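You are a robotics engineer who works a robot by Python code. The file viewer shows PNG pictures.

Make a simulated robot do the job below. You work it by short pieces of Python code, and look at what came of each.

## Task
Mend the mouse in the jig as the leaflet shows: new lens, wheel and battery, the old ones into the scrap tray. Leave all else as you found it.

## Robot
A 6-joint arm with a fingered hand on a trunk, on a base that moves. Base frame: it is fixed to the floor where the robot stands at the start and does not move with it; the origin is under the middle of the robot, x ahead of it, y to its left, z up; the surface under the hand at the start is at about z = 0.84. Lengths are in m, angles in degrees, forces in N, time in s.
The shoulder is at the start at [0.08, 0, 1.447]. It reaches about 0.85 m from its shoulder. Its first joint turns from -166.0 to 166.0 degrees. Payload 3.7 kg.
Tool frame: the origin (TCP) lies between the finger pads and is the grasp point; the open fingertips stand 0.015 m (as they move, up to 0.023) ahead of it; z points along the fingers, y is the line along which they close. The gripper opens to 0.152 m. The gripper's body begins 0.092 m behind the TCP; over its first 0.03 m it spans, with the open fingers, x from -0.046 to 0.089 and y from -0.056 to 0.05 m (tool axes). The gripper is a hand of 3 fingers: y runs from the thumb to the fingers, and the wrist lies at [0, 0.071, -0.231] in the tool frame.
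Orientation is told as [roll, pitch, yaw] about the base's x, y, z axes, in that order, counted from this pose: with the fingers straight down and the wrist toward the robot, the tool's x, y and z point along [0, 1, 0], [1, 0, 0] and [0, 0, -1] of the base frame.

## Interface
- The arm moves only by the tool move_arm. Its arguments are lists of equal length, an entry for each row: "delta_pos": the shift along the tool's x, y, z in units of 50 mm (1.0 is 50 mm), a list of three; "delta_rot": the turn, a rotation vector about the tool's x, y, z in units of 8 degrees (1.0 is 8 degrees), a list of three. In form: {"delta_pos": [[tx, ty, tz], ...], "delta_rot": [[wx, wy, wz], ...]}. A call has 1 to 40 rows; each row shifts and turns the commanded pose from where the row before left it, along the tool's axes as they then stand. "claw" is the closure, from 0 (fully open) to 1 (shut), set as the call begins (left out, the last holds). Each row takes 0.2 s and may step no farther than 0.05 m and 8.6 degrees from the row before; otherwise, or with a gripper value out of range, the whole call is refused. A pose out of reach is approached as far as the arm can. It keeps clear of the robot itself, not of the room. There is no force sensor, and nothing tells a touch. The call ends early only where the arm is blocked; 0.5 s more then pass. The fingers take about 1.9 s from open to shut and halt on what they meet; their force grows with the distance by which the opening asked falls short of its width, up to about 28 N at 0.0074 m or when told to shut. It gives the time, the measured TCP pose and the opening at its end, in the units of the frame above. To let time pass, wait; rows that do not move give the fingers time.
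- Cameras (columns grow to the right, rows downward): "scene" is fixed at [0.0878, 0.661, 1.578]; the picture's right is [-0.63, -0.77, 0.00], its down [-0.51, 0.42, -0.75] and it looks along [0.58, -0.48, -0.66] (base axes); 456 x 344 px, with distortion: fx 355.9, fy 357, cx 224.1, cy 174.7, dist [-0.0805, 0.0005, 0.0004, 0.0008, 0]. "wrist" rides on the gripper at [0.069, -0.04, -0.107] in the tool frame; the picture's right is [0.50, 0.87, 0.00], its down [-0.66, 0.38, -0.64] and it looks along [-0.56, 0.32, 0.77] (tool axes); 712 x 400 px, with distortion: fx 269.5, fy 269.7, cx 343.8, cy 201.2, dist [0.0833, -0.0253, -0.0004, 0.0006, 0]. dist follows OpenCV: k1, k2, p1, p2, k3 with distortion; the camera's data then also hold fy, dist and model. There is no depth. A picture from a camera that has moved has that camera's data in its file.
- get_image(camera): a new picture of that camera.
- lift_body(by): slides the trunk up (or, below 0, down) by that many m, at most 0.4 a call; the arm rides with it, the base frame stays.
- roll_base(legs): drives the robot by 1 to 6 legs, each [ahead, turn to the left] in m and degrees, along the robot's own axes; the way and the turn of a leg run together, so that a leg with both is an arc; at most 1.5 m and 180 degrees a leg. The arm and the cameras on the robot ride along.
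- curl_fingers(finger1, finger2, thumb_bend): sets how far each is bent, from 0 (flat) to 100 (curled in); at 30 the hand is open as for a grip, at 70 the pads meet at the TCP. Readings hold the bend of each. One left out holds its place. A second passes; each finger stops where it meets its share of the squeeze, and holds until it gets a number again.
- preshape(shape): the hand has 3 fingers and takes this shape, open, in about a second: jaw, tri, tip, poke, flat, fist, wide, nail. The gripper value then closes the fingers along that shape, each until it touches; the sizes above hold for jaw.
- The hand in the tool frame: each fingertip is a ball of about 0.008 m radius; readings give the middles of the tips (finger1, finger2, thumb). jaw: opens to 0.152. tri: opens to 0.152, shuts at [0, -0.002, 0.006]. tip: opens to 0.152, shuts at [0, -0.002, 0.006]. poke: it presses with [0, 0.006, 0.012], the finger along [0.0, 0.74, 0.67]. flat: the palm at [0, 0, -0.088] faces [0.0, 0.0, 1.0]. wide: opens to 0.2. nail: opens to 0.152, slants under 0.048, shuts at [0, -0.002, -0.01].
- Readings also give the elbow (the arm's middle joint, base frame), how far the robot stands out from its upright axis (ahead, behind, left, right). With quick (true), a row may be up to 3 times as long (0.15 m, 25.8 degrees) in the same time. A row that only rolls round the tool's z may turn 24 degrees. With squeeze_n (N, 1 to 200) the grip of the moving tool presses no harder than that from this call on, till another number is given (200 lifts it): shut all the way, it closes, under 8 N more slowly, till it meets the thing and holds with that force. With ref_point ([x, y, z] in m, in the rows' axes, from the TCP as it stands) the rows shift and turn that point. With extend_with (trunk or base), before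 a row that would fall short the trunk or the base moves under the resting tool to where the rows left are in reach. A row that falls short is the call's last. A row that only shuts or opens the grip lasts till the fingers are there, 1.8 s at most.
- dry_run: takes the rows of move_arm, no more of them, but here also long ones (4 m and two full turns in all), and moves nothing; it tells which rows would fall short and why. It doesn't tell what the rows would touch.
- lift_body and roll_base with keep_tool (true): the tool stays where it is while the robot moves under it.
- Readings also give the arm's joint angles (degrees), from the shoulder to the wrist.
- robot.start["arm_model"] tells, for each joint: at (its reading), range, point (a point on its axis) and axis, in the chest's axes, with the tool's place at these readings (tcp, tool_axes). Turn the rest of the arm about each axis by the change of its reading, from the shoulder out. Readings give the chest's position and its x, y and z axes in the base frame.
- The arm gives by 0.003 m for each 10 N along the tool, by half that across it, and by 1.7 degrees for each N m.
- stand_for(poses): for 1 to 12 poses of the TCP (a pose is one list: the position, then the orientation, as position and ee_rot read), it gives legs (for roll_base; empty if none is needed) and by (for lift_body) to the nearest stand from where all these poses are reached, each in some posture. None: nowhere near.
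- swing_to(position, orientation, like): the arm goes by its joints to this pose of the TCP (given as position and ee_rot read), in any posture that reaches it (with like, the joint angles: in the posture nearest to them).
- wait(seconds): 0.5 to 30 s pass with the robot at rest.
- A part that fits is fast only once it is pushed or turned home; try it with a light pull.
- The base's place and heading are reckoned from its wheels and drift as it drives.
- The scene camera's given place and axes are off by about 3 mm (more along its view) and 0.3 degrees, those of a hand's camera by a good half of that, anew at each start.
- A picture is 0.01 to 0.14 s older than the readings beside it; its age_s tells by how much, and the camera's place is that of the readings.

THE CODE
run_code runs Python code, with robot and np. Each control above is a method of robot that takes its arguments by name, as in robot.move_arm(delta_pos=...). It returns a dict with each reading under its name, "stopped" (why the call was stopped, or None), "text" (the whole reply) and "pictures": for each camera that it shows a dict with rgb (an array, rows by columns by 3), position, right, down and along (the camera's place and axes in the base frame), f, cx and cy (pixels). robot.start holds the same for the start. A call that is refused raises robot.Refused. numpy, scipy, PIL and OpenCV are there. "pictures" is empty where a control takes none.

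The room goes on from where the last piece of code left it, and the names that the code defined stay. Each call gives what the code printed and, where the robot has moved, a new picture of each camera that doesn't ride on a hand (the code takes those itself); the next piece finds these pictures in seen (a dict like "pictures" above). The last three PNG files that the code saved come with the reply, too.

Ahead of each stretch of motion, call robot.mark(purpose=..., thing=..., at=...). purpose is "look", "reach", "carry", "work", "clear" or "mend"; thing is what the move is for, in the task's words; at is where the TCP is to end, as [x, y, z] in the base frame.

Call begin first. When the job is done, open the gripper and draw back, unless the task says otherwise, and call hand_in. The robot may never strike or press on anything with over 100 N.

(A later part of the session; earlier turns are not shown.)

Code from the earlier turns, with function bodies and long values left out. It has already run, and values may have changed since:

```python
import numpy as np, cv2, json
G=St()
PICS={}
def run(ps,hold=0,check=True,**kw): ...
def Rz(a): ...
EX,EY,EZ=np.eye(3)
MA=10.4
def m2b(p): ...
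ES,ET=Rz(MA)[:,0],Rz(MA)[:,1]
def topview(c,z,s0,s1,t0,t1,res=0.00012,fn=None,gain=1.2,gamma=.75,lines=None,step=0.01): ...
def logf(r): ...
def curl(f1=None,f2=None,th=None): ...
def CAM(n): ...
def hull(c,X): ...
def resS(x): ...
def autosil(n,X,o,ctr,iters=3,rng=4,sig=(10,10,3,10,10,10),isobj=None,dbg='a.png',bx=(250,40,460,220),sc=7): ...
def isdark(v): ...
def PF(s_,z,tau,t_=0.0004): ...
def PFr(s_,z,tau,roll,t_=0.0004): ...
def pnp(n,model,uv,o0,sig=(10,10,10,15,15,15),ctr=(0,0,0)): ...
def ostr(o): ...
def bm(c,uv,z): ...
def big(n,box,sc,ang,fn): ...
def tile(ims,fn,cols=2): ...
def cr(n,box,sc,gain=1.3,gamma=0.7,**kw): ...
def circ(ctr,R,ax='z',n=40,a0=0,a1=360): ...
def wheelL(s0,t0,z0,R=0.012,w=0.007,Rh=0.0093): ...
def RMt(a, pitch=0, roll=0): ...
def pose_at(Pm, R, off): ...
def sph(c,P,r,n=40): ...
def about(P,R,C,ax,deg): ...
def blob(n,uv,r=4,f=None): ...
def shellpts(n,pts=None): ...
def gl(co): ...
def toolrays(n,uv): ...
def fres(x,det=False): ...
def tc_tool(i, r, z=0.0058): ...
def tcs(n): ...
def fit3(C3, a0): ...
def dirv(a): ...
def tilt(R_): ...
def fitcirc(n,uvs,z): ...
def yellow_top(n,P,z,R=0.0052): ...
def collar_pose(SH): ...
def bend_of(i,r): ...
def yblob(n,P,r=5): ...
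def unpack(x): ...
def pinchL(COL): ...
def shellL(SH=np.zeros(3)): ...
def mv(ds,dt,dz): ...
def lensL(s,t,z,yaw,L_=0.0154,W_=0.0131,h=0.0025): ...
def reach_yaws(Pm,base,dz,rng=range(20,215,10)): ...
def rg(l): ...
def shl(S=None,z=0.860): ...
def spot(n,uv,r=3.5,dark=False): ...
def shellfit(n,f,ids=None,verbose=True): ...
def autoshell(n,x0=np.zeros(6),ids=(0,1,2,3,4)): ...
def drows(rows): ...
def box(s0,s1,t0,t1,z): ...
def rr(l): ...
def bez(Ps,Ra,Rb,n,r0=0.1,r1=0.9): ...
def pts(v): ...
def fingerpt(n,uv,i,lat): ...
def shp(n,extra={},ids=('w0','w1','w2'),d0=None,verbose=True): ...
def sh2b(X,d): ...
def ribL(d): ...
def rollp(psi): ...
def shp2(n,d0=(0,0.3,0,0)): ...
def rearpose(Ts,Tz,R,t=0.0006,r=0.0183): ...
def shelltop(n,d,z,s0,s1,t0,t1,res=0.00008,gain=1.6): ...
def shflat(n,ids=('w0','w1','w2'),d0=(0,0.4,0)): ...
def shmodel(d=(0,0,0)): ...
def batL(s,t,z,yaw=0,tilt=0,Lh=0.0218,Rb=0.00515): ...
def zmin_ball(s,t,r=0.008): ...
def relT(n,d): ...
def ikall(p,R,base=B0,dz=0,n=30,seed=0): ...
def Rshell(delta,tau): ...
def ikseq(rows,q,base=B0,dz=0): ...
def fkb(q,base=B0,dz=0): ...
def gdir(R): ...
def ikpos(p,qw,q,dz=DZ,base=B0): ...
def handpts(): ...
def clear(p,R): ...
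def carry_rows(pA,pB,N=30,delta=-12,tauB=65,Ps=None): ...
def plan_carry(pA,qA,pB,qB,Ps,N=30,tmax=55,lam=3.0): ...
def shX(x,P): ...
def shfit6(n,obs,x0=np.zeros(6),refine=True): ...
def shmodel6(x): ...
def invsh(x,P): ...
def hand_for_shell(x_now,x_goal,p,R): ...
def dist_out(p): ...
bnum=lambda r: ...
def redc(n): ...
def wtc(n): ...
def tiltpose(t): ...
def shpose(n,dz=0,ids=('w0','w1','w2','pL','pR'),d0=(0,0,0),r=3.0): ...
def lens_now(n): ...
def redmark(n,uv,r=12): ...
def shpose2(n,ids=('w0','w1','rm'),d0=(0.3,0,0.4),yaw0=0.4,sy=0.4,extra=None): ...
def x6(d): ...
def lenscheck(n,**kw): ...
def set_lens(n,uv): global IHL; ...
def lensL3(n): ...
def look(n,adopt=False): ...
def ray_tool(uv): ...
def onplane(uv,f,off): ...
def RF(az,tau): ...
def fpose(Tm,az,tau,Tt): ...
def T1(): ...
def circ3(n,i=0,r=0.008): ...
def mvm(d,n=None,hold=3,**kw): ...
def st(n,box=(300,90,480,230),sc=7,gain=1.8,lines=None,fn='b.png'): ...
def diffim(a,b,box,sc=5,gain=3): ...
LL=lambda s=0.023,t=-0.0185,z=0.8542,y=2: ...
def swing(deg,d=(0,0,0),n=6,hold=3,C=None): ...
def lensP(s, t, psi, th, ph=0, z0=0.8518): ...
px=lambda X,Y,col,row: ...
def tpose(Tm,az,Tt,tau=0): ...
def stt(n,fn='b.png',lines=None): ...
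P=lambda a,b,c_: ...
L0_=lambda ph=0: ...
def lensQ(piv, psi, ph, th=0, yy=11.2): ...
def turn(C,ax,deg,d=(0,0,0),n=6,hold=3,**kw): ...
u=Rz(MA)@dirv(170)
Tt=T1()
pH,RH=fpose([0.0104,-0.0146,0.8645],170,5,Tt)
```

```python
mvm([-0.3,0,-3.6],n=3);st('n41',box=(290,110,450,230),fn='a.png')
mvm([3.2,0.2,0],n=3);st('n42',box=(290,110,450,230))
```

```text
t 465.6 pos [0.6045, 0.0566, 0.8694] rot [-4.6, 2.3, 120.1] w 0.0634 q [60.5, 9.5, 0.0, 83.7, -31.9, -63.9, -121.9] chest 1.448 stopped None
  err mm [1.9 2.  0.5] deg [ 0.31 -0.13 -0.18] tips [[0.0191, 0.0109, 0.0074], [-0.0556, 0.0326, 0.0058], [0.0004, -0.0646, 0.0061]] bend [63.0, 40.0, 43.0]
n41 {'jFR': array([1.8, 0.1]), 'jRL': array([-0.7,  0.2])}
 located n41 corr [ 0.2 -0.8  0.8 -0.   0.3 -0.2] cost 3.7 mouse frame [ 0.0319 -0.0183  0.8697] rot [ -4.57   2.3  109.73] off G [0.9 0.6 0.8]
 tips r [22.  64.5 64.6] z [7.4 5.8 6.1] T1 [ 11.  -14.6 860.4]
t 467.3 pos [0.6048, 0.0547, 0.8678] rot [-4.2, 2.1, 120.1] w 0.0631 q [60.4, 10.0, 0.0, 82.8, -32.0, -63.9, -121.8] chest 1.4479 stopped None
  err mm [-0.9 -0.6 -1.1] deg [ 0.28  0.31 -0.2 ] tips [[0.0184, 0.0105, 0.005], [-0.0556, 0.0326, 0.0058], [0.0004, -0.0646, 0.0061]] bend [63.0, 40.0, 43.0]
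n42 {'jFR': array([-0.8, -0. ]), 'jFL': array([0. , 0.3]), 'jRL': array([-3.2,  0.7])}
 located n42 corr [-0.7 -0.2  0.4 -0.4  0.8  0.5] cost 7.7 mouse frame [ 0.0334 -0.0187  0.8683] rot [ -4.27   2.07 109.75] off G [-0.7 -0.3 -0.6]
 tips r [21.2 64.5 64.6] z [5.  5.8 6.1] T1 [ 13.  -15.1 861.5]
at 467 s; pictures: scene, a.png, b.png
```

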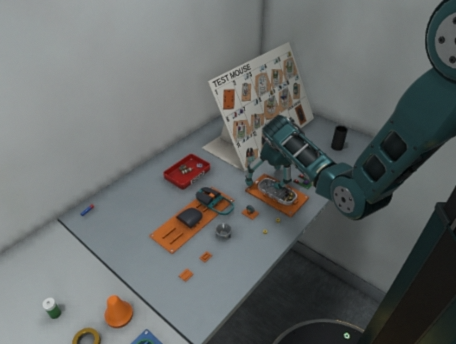

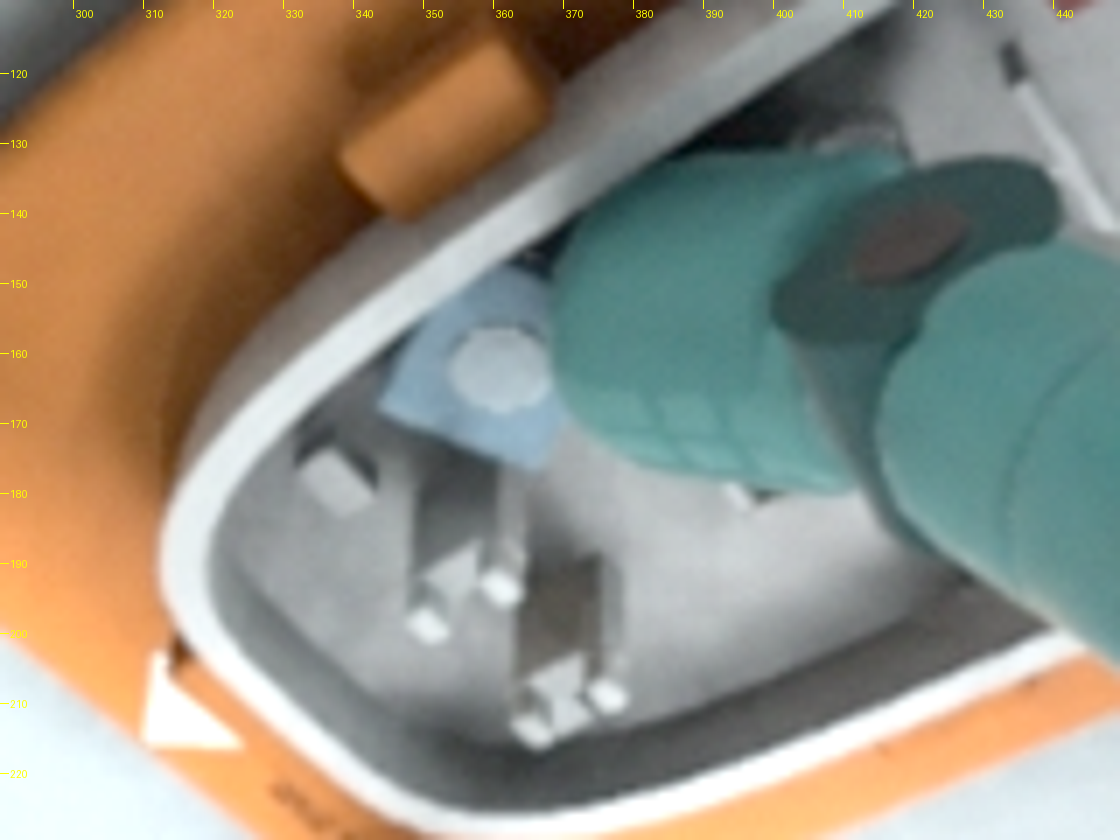

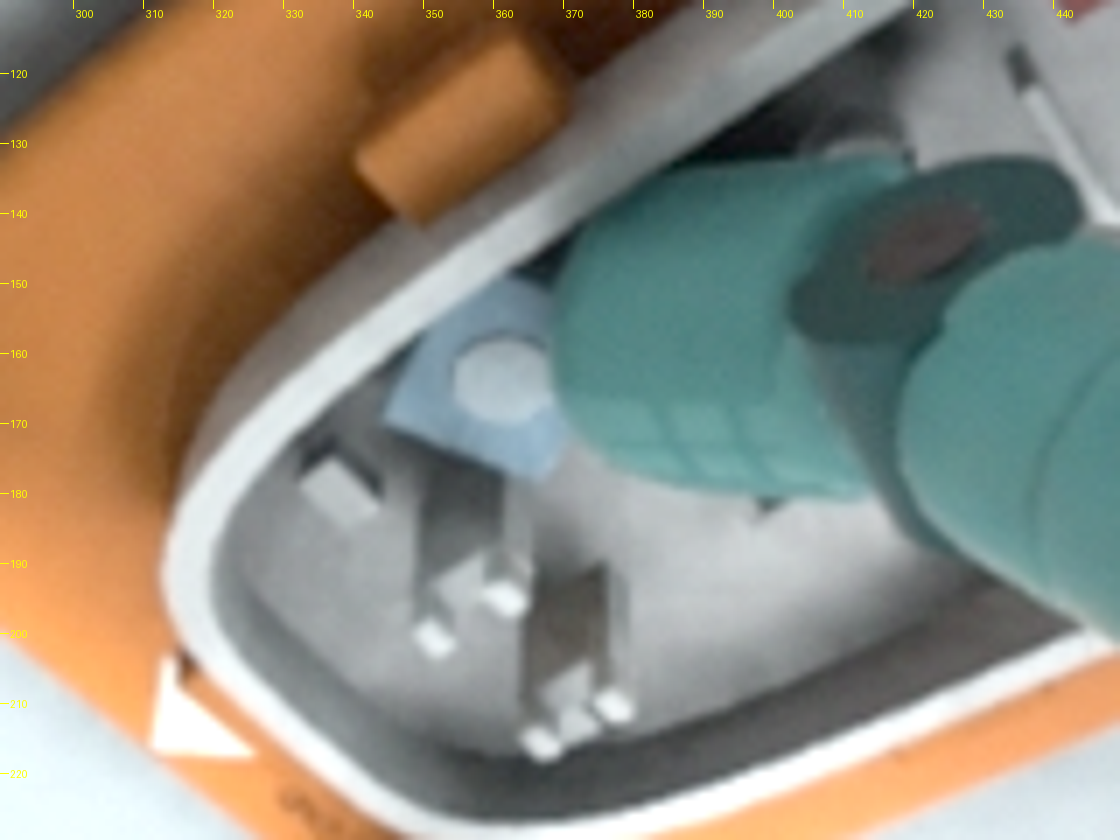

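```python
mvm([1.5,0.2,0.2],n=2,hold=2);st('n43',fn=None)
mvm([0.4,0.3,4.0],n=5)
st('n44',box=(290,110,450,230))
tile([cr('n43',(330,135,380,185),12,gain=2.0,lines=lensQ((30.3,-9.2),25,0))]+[cr('n44',(330,135,380,185),12,gain=2.0,lines=lensQ((30.3,-9.2),25,ph)) for ph in (0,10)],'a.png',3)
```

```text
t 468.6 pos [0.6081, 0.0562, 0.8674] rot [-4.5, 2.2, 120.1] w 0.0657 q [60.2, 10.1, 0.0, 82.7, -32.0, -63.8, -121.6] chest 1.4485 stopped None
  err mm [ 0.9  0.4 -1.7] deg [ 0.34  0.01 -0.19] tips [[0.0215, 0.0124, 0.0047], [-0.0556, 0.0326, 0.0058], [0.0004, -0.0646, 0.0061]] bend [62.0, 40.0, 43.0]
n43 {'jFR': array([-0. , -0.5]), 'jFL': array([ 0.2, -0.4]), 'jRL': array([-4.3,  0.1])}
 located n43 corr [-0.6 -0.4  1.1 -0.2  1.1  0.3] cost 8.8 mouse frame [ 0.0361 -0.0182  0.8682] rot [ -4.48   2.16 109.76] off G [ 0.4  0.2 -0.9]
 tips r [24.8 64.5 64.6] z [4.7 5.8 6.1] T1 [ 12.1 -13.9 861.4]
t 470.6 pos [0.6092, 0.0574, 0.8725] rot [-4.6, 2.2, 120.1] w 0.0634 q [60.0, 10.2, 0.0, 83.4, -31.9, -64.5, -121.7] chest 1.4481 stopped None
  err mm [ 1.7  1.2 -0.6] deg [ 0.39 -0.08 -0.18] tips [[0.0193, 0.0109, 0.0057], [-0.0556, 0.0326, 0.0058], [0.0004, -0.0646, 0.0061]] bend [63.0, 40.0, 43.0]
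n44 {'jFR': array([-0.9, -0.9]), 'jFL': array([-0.1, -0.2]), 'jRL': array([-1. , -0.7])}
 located n44 corr [-0.2  0.4  0.2 -0.2  0.4  0.2] cost 3.3 mouse frame [ 0.0371 -0.0175  0.8726] rot [ -4.59   2.21 109.75] off G [ 1.   0.7 -0.5]
 tips r [22.2 64.5 64.6] z [5.7 5.8 6.1] T1 [ 15.8 -13.8 864.9]
at 471 s; pictures: scene, b.png, a.png
```

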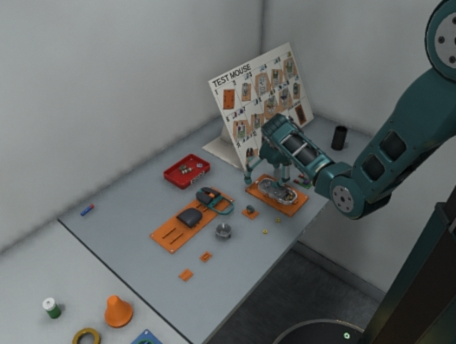

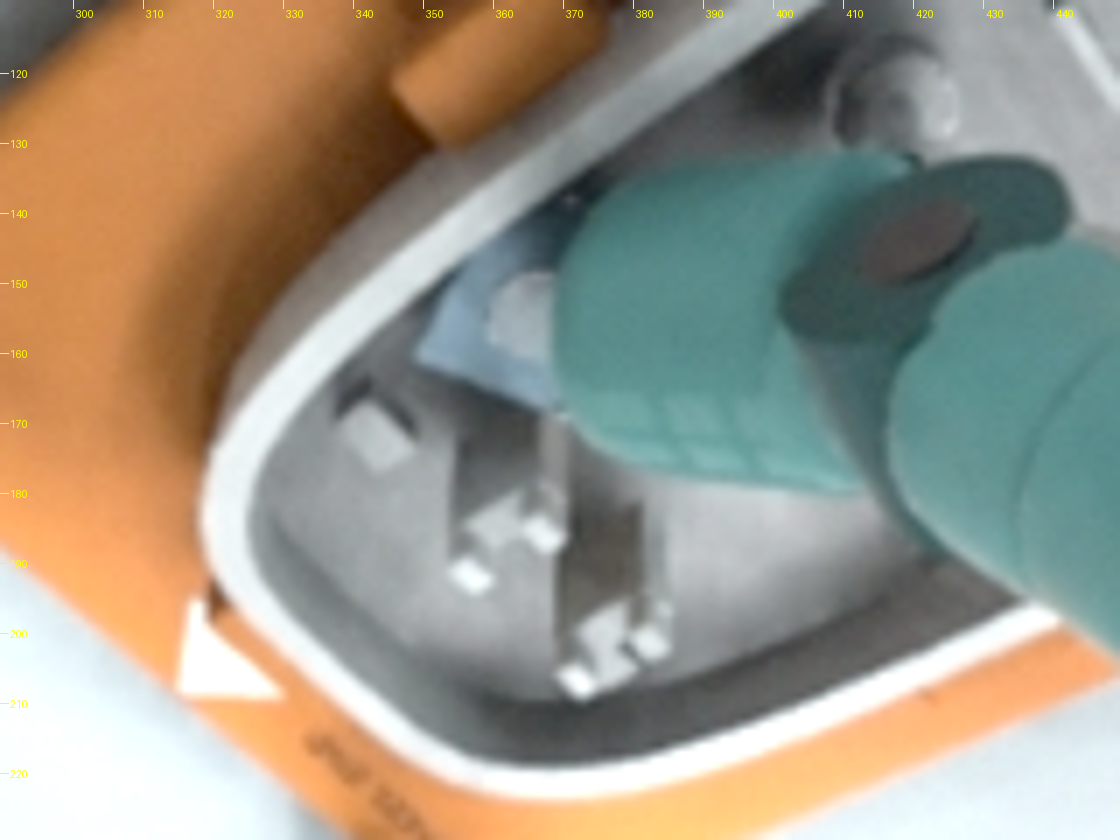

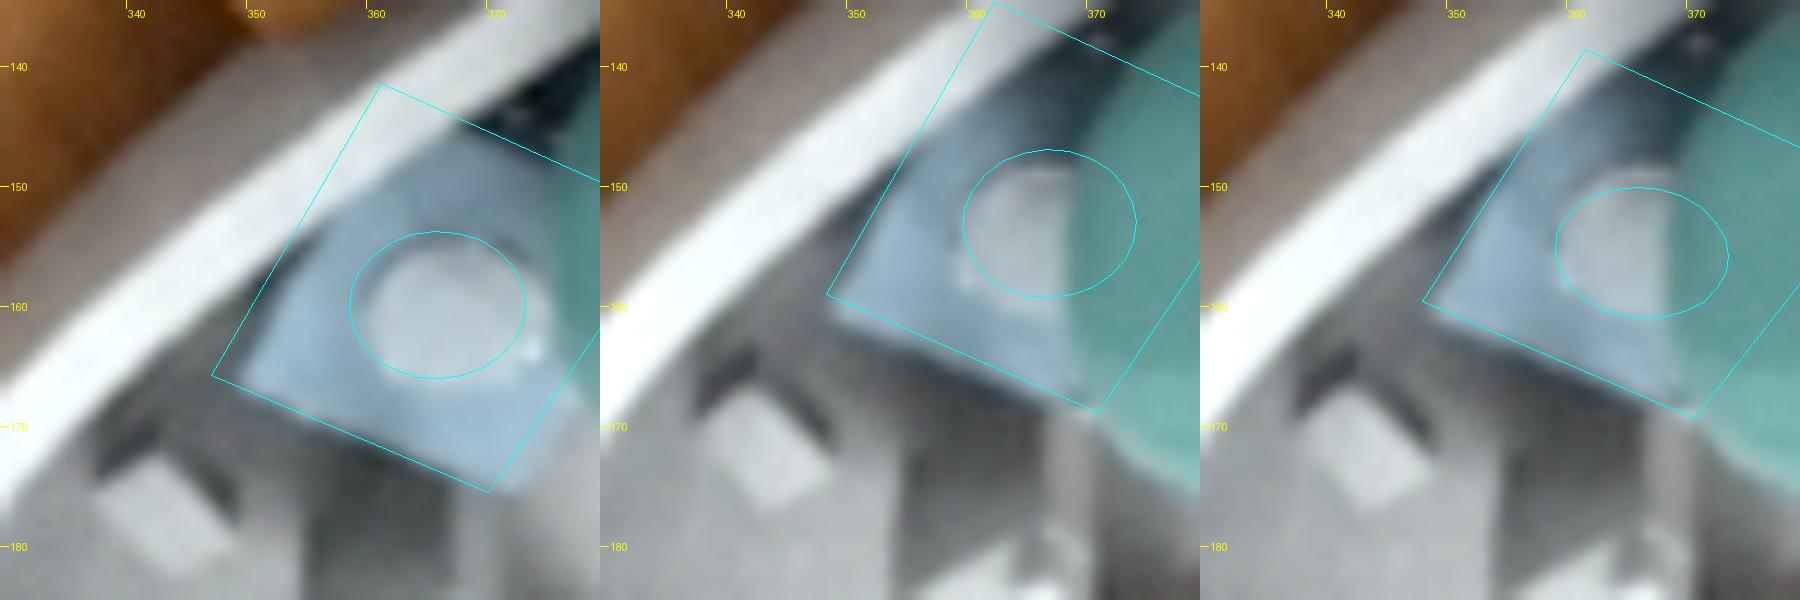

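```python
Tt=np.array([0.0187,0.0113,0.0061])
pH,RH=fpose([0.0108,-0.0172,0.8640],200,8,Tt)
robot.mark(purpose='mend',thing='new lens',at=pH.tolist())
run(bez([G.p,G.p+0.004*EZ,pH+0.007*EZ,pH],G.R,RH,8,0,0.75),hold=3,squeeze_n=6)
st('n45',box=(290,110,450,230))
tile([np.array(topview(CAM('n45'),0.8542,-0.008,0.046,-0.032,0.016,res=0.00006,gain=1.7,step=0.005))],'a.png',1)
```

```text
t 472.9 pos [0.6024, 0.063, 0.8715] rot [-7.2, 3.9, 150.0] w 0.0636 q [67.5, 4.8, 0.0, 89.5, -4.5, -49.9, -163.3] chest 1.4481 stopped None
  err mm [ 1.7  0.4 -1.6] deg [ 0.27 -0.05 -0.13] tips [[0.0193, 0.0109, 0.0057], [-0.0556, 0.0326, 0.0058], [-0.0004, -0.0657, 0.0061]] bend [63.0, 40.0, 42.0]
n45 {'jFR': array([ 0.6, -0.5]), 'jFL': array([ 0.1, -0.1]), 'jRR': array([-3.2,  0.8])}
 located n45 corr [-0.2 -0.4  0.9 -1.1  0.2  1. ] cost 5.9 mouse frame [ 0.0307 -0.011   0.872 ] rot [ -7.22   3.96 139.65] off G [ 0.3 -0.4 -1. ]
 tips r [22.2 64.5 65.7] z [5.7 5.8 6.1] T1 [ 10.9 -18.4 863.2]
at 473 s; pictures: scene, b.png, a.png
```

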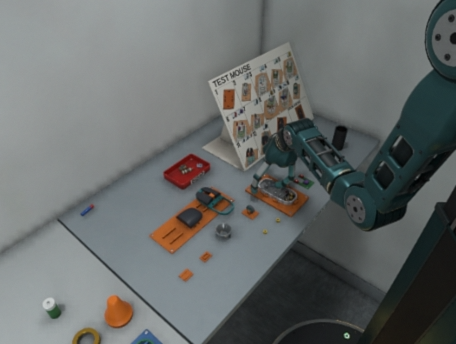

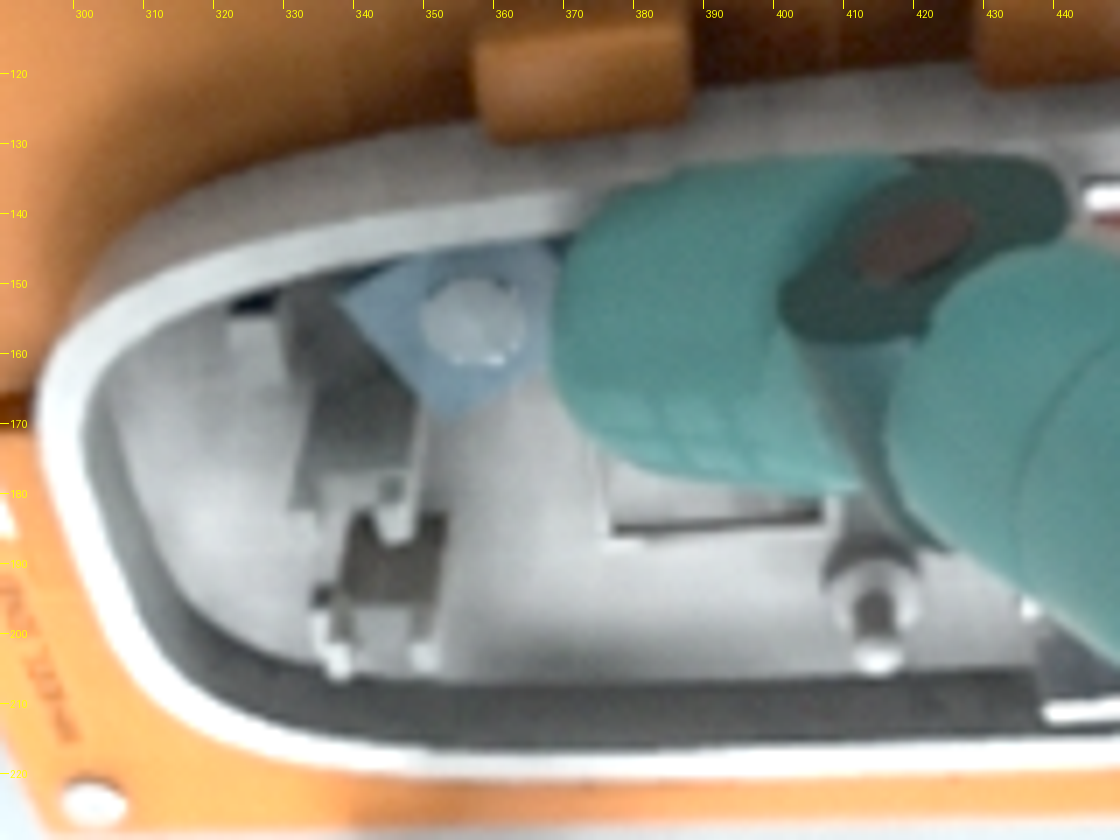

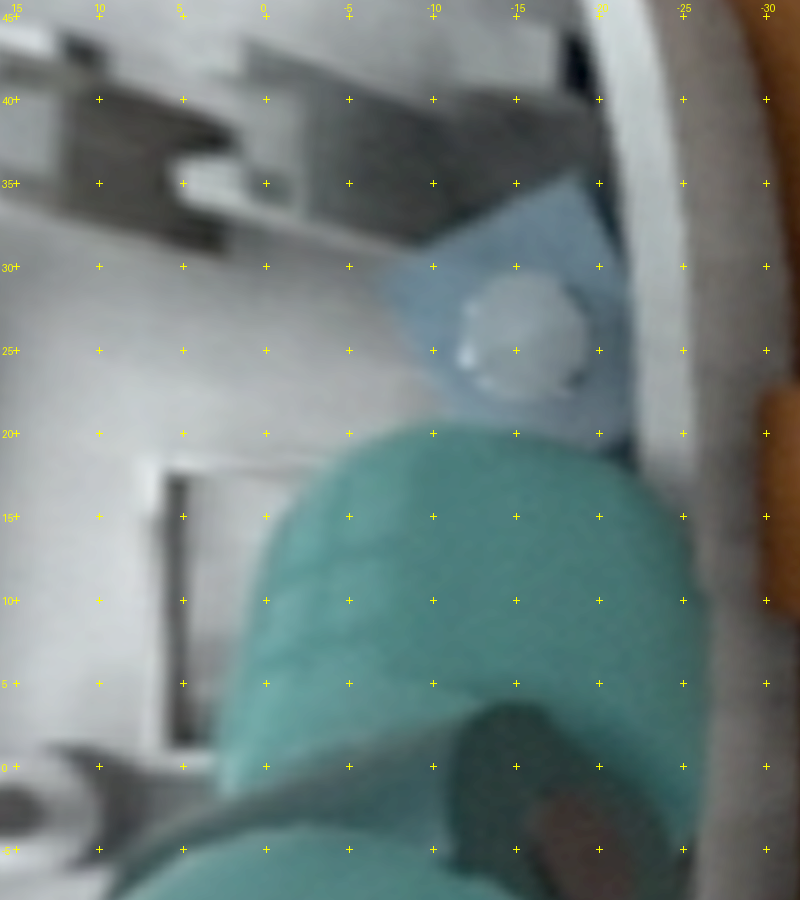

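```python
mvm([0.9,1.3,-2.2],n=3);st('n46',fn=None)
mvm([1.4,0.6,0],n=2);st('n47',box=(290,110,450,230))
tile([diffim('n45','n46',(310,110,470,210)),diffim('n46','n47',(310,110,470,210))],'a.png',2)
```

```text
t 474.3 pos [0.6024, 0.0644, 0.8697] rot [-7.2, 3.9, 150.0] w 0.0637 q [67.2, 5.0, 0.0, 88.8, -4.8, -49.5, -162.8] chest 1.4481 stopped None
  err mm [ 1.1  0.4 -1.2] deg [ 0.27 -0.05 -0.13] tips [[0.0193, 0.0109, 0.0057], [-0.0556, 0.0326, 0.0058], [-0.0004, -0.0657, 0.0061]] bend [63.0, 40.0, 42.0]
n46 {'jFR': array([ 0.6, -0.5]), 'jFL': array([0.1, 0.1]), 'jRR': array([-2. ,  0.3])}
 located n46 corr [-0.  -0.2  0.6 -1.2  0.3  0.7] cost 4.3 mouse frame [ 0.0322 -0.01    0.8701] rot [ -7.16   3.94 139.63] off G [ 0.9 -0.7 -0.8]
 tips r [22.2 64.5 65.7] z [5.7 5.8 6.1] T1 [ 12.4 -17.4 861.3]
t 475.8 pos [0.6035, 0.0645, 0.8702] rot [-7.2, 3.9, 150.0] w 0.065 q [67.1, 5.0, 0.0, 88.8, -4.9, -49.5, -162.6] chest 1.4481 stopped None
  err mm [ 0.9 -0.3 -0.7] deg [ 0.27 -0.05 -0.13] tips [[0.0193, 0.0109, 0.0057], [-0.0556, 0.0326, 0.0058], [-0.0003, -0.0669, 0.0072]] bend [63.0, 40.0, 42.0]
n47 {'jFR': array([ 0.8, -1.1]), 'jFL': array([ 0.3, -0.3]), 'jRR': array([-2.1, -0.5])}
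 located n47 corr [-0.  -0.1  0.9 -1.2  0.4  0.4] cost 5.2 mouse frame [ 0.0328 -0.0094  0.8706] rot [ -7.2    3.96 139.66] off G [ 0.2 -0.8 -0.3]
 tips r [22.2 64.5 66.9] z [5.7 5.8 7.2] T1 [ 13.  -16.8 861.8]
at 476 s; pictures: scene, b.png, a.png
```

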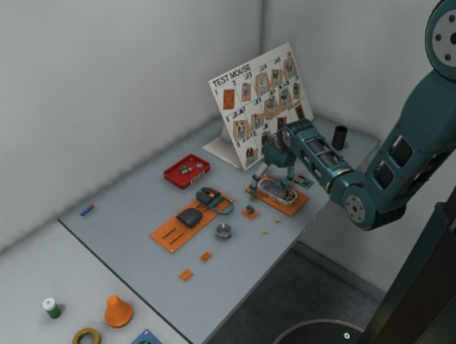

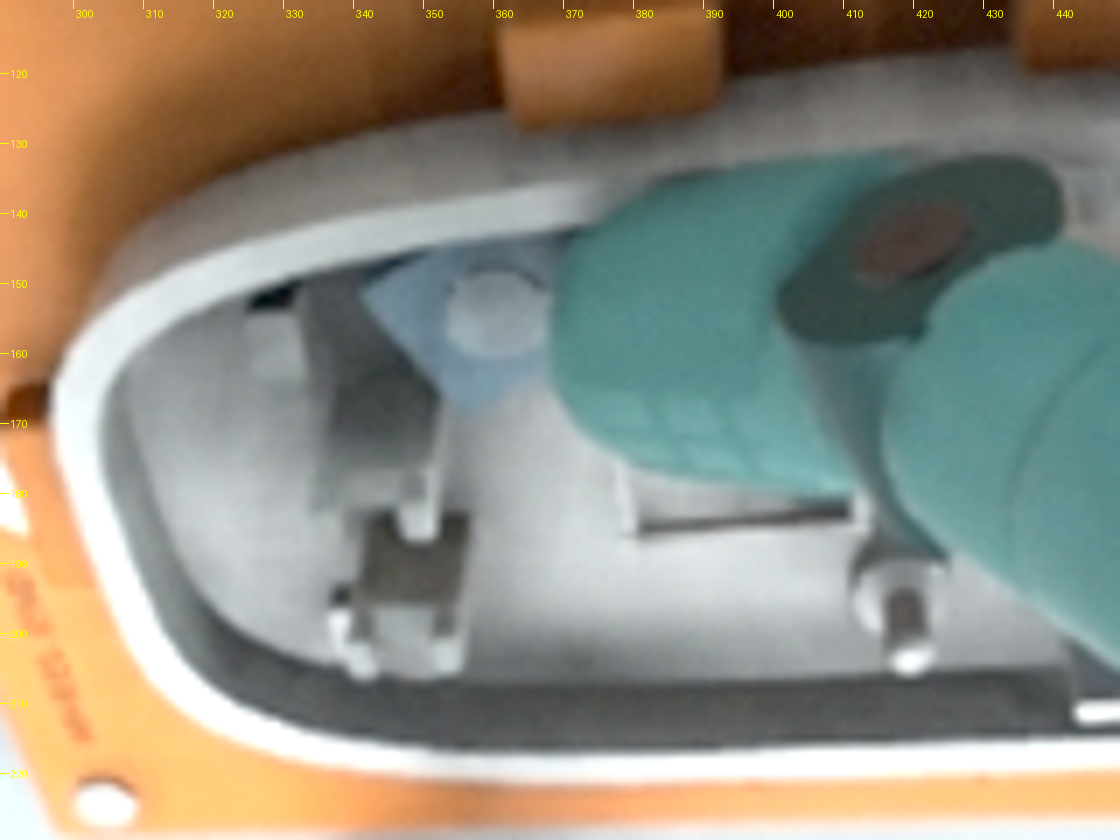

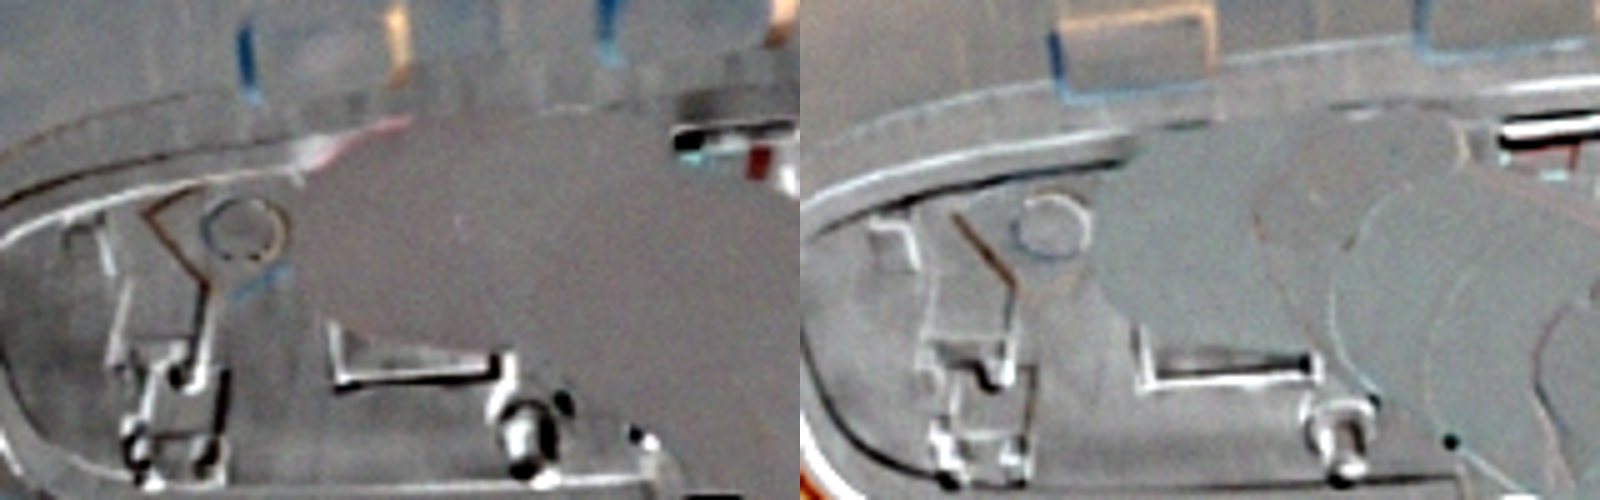

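```python
def fdef(n):
    a=PICS[n]['rgb'].astype(float);g=(a[...,1]+a[...,2])/2-a[...,0];g=g/(a.sum(2)/3+8)
    row=g[156:163,345:390].mean(0);hi_=np.median(row[-6:]);i=len(row)-1
    rb=(a[...,1]-a[...,0]*.5-a[...,2]*.5)/(a.sum(2)/3+8);row=rb[156:163,345:390].mean(0);hi_=np.median(row[-6:]);th=hi_*0.5
    while i>0 and row[i]>th:i-=1
    x=345+i+(th-row[i])/(row[i+1]-row[i])
    col=rb[160:195,int(x)+20:int(x)+26].mean(1);th=np.median(col[:8])*0.5;j=0
    while j<len(col)-1 and col[j]>th:j+=1
    y=160+j-(th-col[j])/(col[j-1]-col[j]+1e-9)
    m=np.clip(-rb[130:165,385:440],0,None)*(a[130:165,385:440].sum(2)<260);m=np.clip(m-0.3*m.max(),0,None);Y,X=np.mgrid[130:165,385:440]
    return np.round([x,y,(m*X).sum()/m.sum(),(m*Y).sum()/m.sum()],2)
for n in ('n40','n41','n42','n43','n44','n45','n46','n47'): print(n,fdef(n))
mvm([0,0,-1.2],n=1);st('n48',box=(290,110,450,230));print(fdef('n48'))
```

```text
n40 [368.41 177.83 417.38 143.87]
n41 [368.   177.64 416.79 144.46]
n42 [368.07 179.3  414.18 139.97]
n43 [375.49 177.08 431.7  140.07]
n44 [368.33 177.93 420.91 144.13]
n45 [367.94 177.89 421.64 143.21]
n46 [368.06 177.9  419.87 143.95]
n47 [367.88 177.88 420.44 144.5 ]
t 476.7 pos [0.6035, 0.0649, 0.8703] rot [-7.1, 4.0, 150.1] w 0.0649 q [67.0, 5.1, 0.0, 88.5, -5.1, -49.4, -162.5] chest 1.4478 stopped None
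  err mm [0.9 0.1 0.6] deg [ 0.13 -0.09 -0.04] tips [[0.0192, 0.011, 0.0046], [-0.0556, 0.0326, 0.0058], [-0.0003, -0.0669, 0.0072]] bend [63.0, 40.0, 42.0]
n48 {'jFR': array([-0.6,  0.4]), 'jFL': array([-0.5,  0.9]), 'jRR': array([-3.4,  1. ])}
 located n48 corr [-0.5 -0.4  0.2 -1.4  0.8 -0.2] cost 5.4 mouse frame [ 0.0328 -0.0092  0.8695] rot [ -7.1    3.98 139.68] off G [ 0.1 -0.6 -0.1]
 tips r [22.1 64.5 66.9] z [4.6 5.8 7.2] T1 [ 12.8 -16.5 861.9]
[368.1  178.89 421.65 143.45]
at 477 s; pictures: scene, b.png
```

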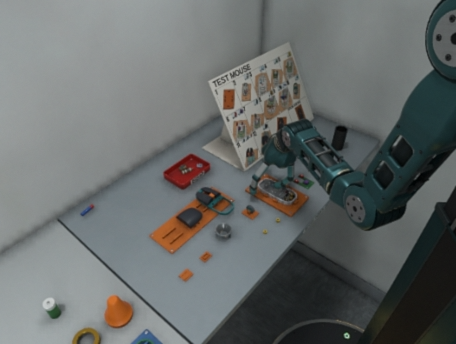

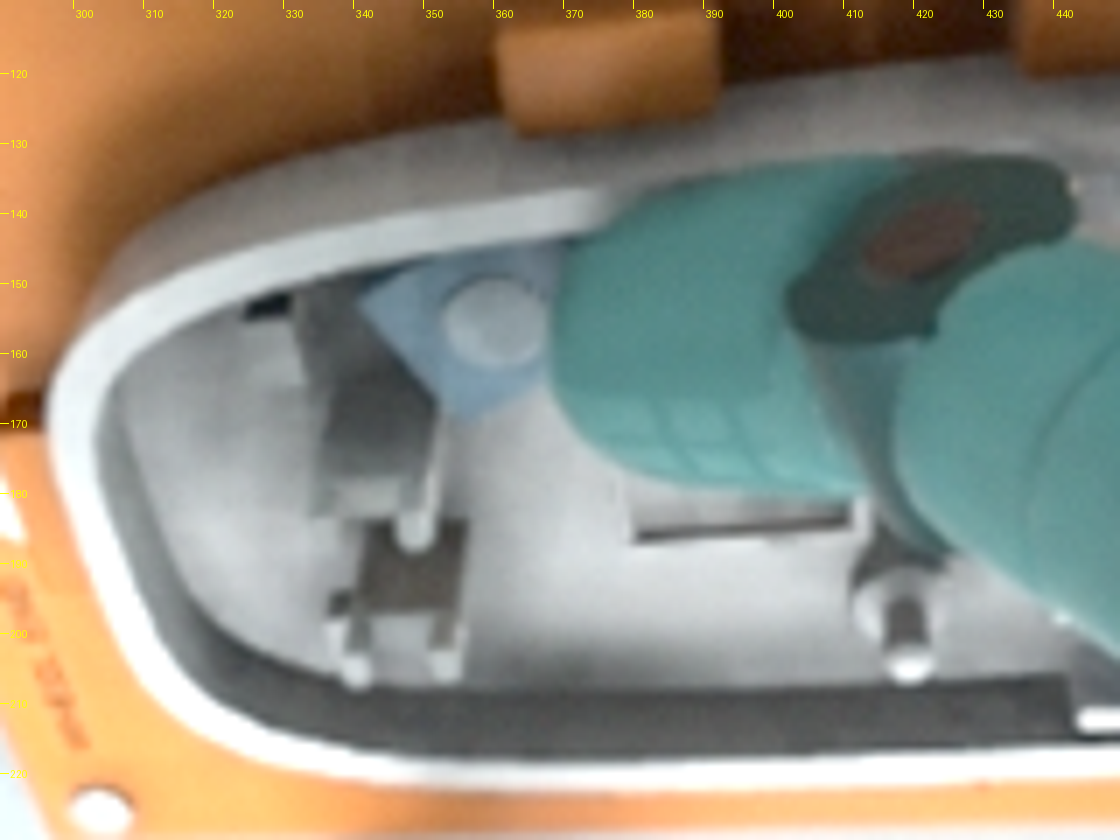

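```python
mvm([1.25,0.45,0.1],n=2);st('n49',box=(290,110,450,230));print(fdef('n49'))
```

```text
t 477.8 pos [0.6046, 0.0662, 0.8705] rot [-7.1, 4.0, 150.1] w 0.0656 q [66.7, 5.2, 0.0, 88.6, -5.3, -49.6, -162.2] chest 1.4478 stopped None
  err mm [0.8 0.7 0.7] deg [ 0.13 -0.09 -0.04] tips [[0.02, 0.0106, 0.0058], [-0.0556, 0.0326, 0.0058], [-0.0003, -0.0669, 0.0072]] bend [63.0, 40.0, 42.0]
n49 {'jFR': array([0.2, 0.9]), 'jFL': array([0.1, 1.2]), 'jRR': array([-2.2,  1.8])}
 located n49 corr [-0.1 -0.6  0.1 -1.2  0.5 -0. ] cost 4.5 mouse frame [ 0.0338 -0.0084  0.8703] rot [ -7.11   3.93 139.72] off G [-0.2 -0.2  0.5]
 tips r [22.6 64.5 66.9] z [5.8 5.8 7.2] T1 [ 13.8 -16.5 861.3]
[370.2  177.48 423.22 143.57]
at 478 s; pictures: scene, b.png
```

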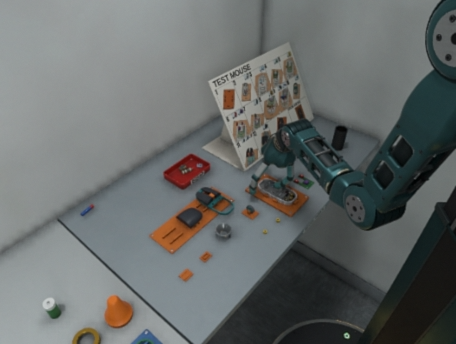

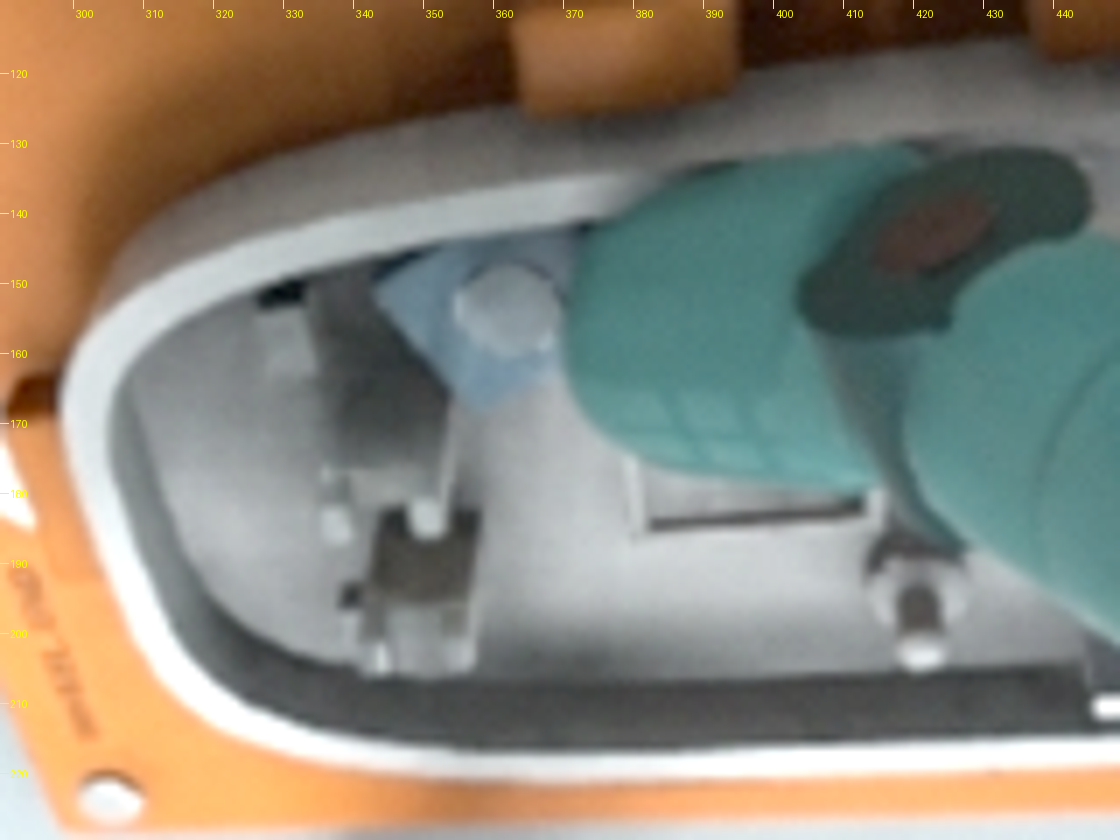

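```python
mvm([0.15,0.05,2.2],n=3);st('n50',box=(290,110,450,230));print(fdef('n50'))
tile([cr('n49',(335,130,385,180),12,gain=2.0,lines=lensQ((30.5,-9.0),27,0))]+[cr('n50',(335,130,385,180),12,gain=2.0,lines=lensQ((30.5,-9.0),27,ph)) for ph in (0,8)],'a.png',3)
```

```text
t 479.2 pos [0.6048, 0.0667, 0.871] rot [-7.2, 4.0, 150.0] w 0.0657 q [66.8, 5.1, 0.0, 88.9, -5.2, -49.8, -162.3] chest 1.4478 stopped None
  err mm [ 0.9  1.1 -1. ] deg [ 0.22 -0.14 -0.13] tips [[0.0204, 0.0111, 0.0051], [-0.0556, 0.0326, 0.0058], [-0.0003, -0.0669, 0.0072]] bend [63.0, 40.0, 42.0]
n50 {'jFR': array([0.4, 0.2]), 'jFL': array([-0. ,  0.4]), 'jRR': array([-3.5,  1.3])}
 located n50 corr [-0.2 -0.6  0.6 -1.2  0.5  0.5] cost 5.0 mouse frame [ 0.0338 -0.0081  0.8712] rot [ -7.17   3.97 139.66] off G [-0.3 -0.1 -0.8]
 tips r [23.2 64.5 66.9] z [5.1 5.8 7.2] T1 [ 13.1 -16.2 862.9]
[370.32 178.37 423.92 142.59]
at 479 s; pictures: scene, b.png, a.png
```

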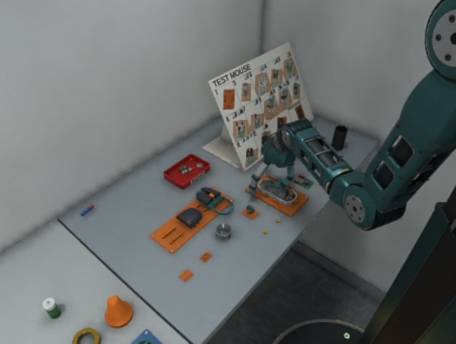

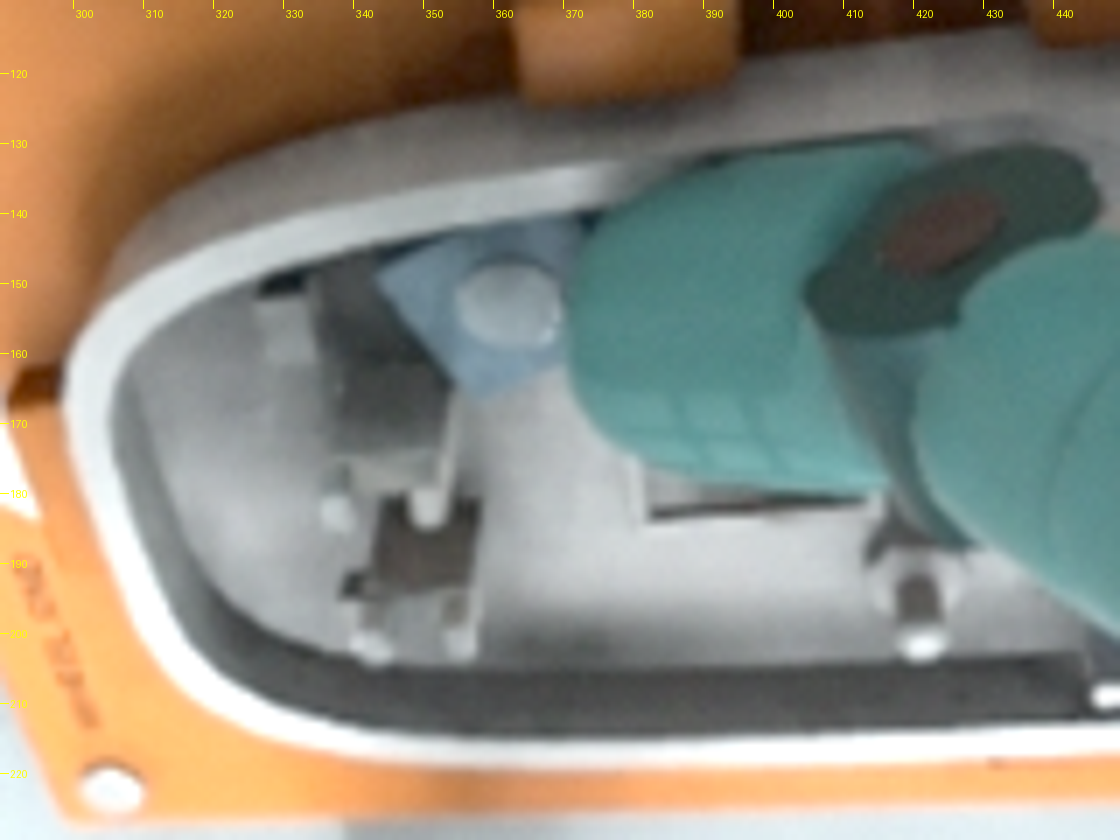

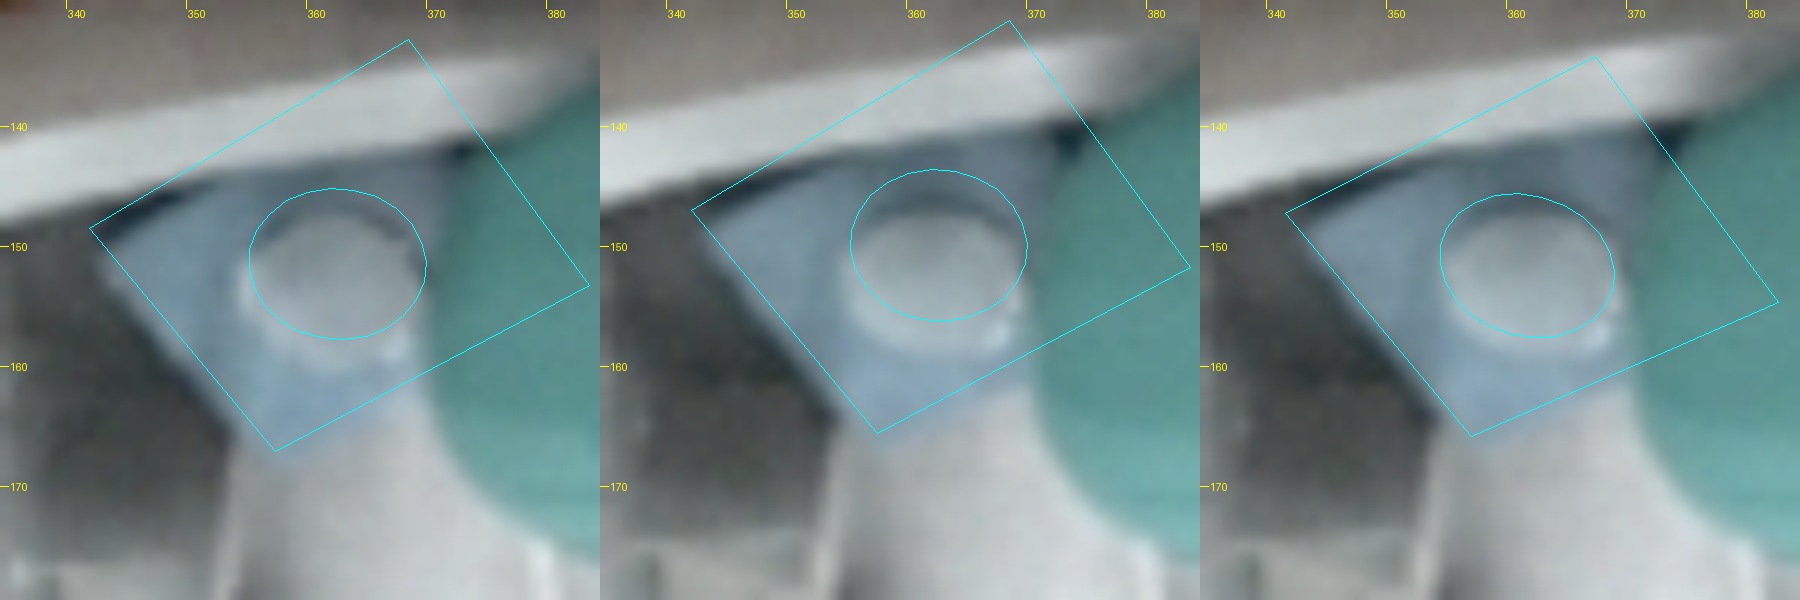

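```python
mvm([0.35,0.1,2.6],n=3);st('n51',box=(290,110,450,230));print(fdef('n51'))
tile([cr('n51',(335,128,385,178),12,gain=2.0,lines=lensQ((30.6,-8.4),27,ph)) for ph in (0,7,14)],'a.png',3)
```

```text
t 480.5 pos [0.6049, 0.0651, 0.8741] rot [-7.2, 4.0, 150.0] w 0.066 q [66.8, 5.2, 0.0, 89.5, -5.2, -50.4, -162.3] chest 1.4478 stopped None
  err mm [ 0.7 -0.6 -0.5] deg [ 0.22 -0.14 -0.13] tips [[0.0198, 0.0119, 0.0052], [-0.0556, 0.0326, 0.0058], [-0.0003, -0.0669, 0.0072]] bend [63.0, 40.0, 42.0]
n51 {'jFR': array([ 0.1, -0.8]), 'jFL': array([-0.2,  0.1]), 'jRR': array([-1.8,  0.4])}
 located n51 corr [-0.2 -0.1  0.4 -1.   0.1  1.3] cost 4.6 mouse frame [ 0.0346 -0.0084  0.8743] rot [ -7.18   3.95 139.65] off G [ 0.1 -0.4 -0.2]
 tips r [23.1 64.5 66.9] z [5.2 5.8 7.2] T1 [ 13.7 -15.5 865.9]
[371.38 179.14 426.05 142.28]
at 481 s; pictures: scene, b.png, a.png
```

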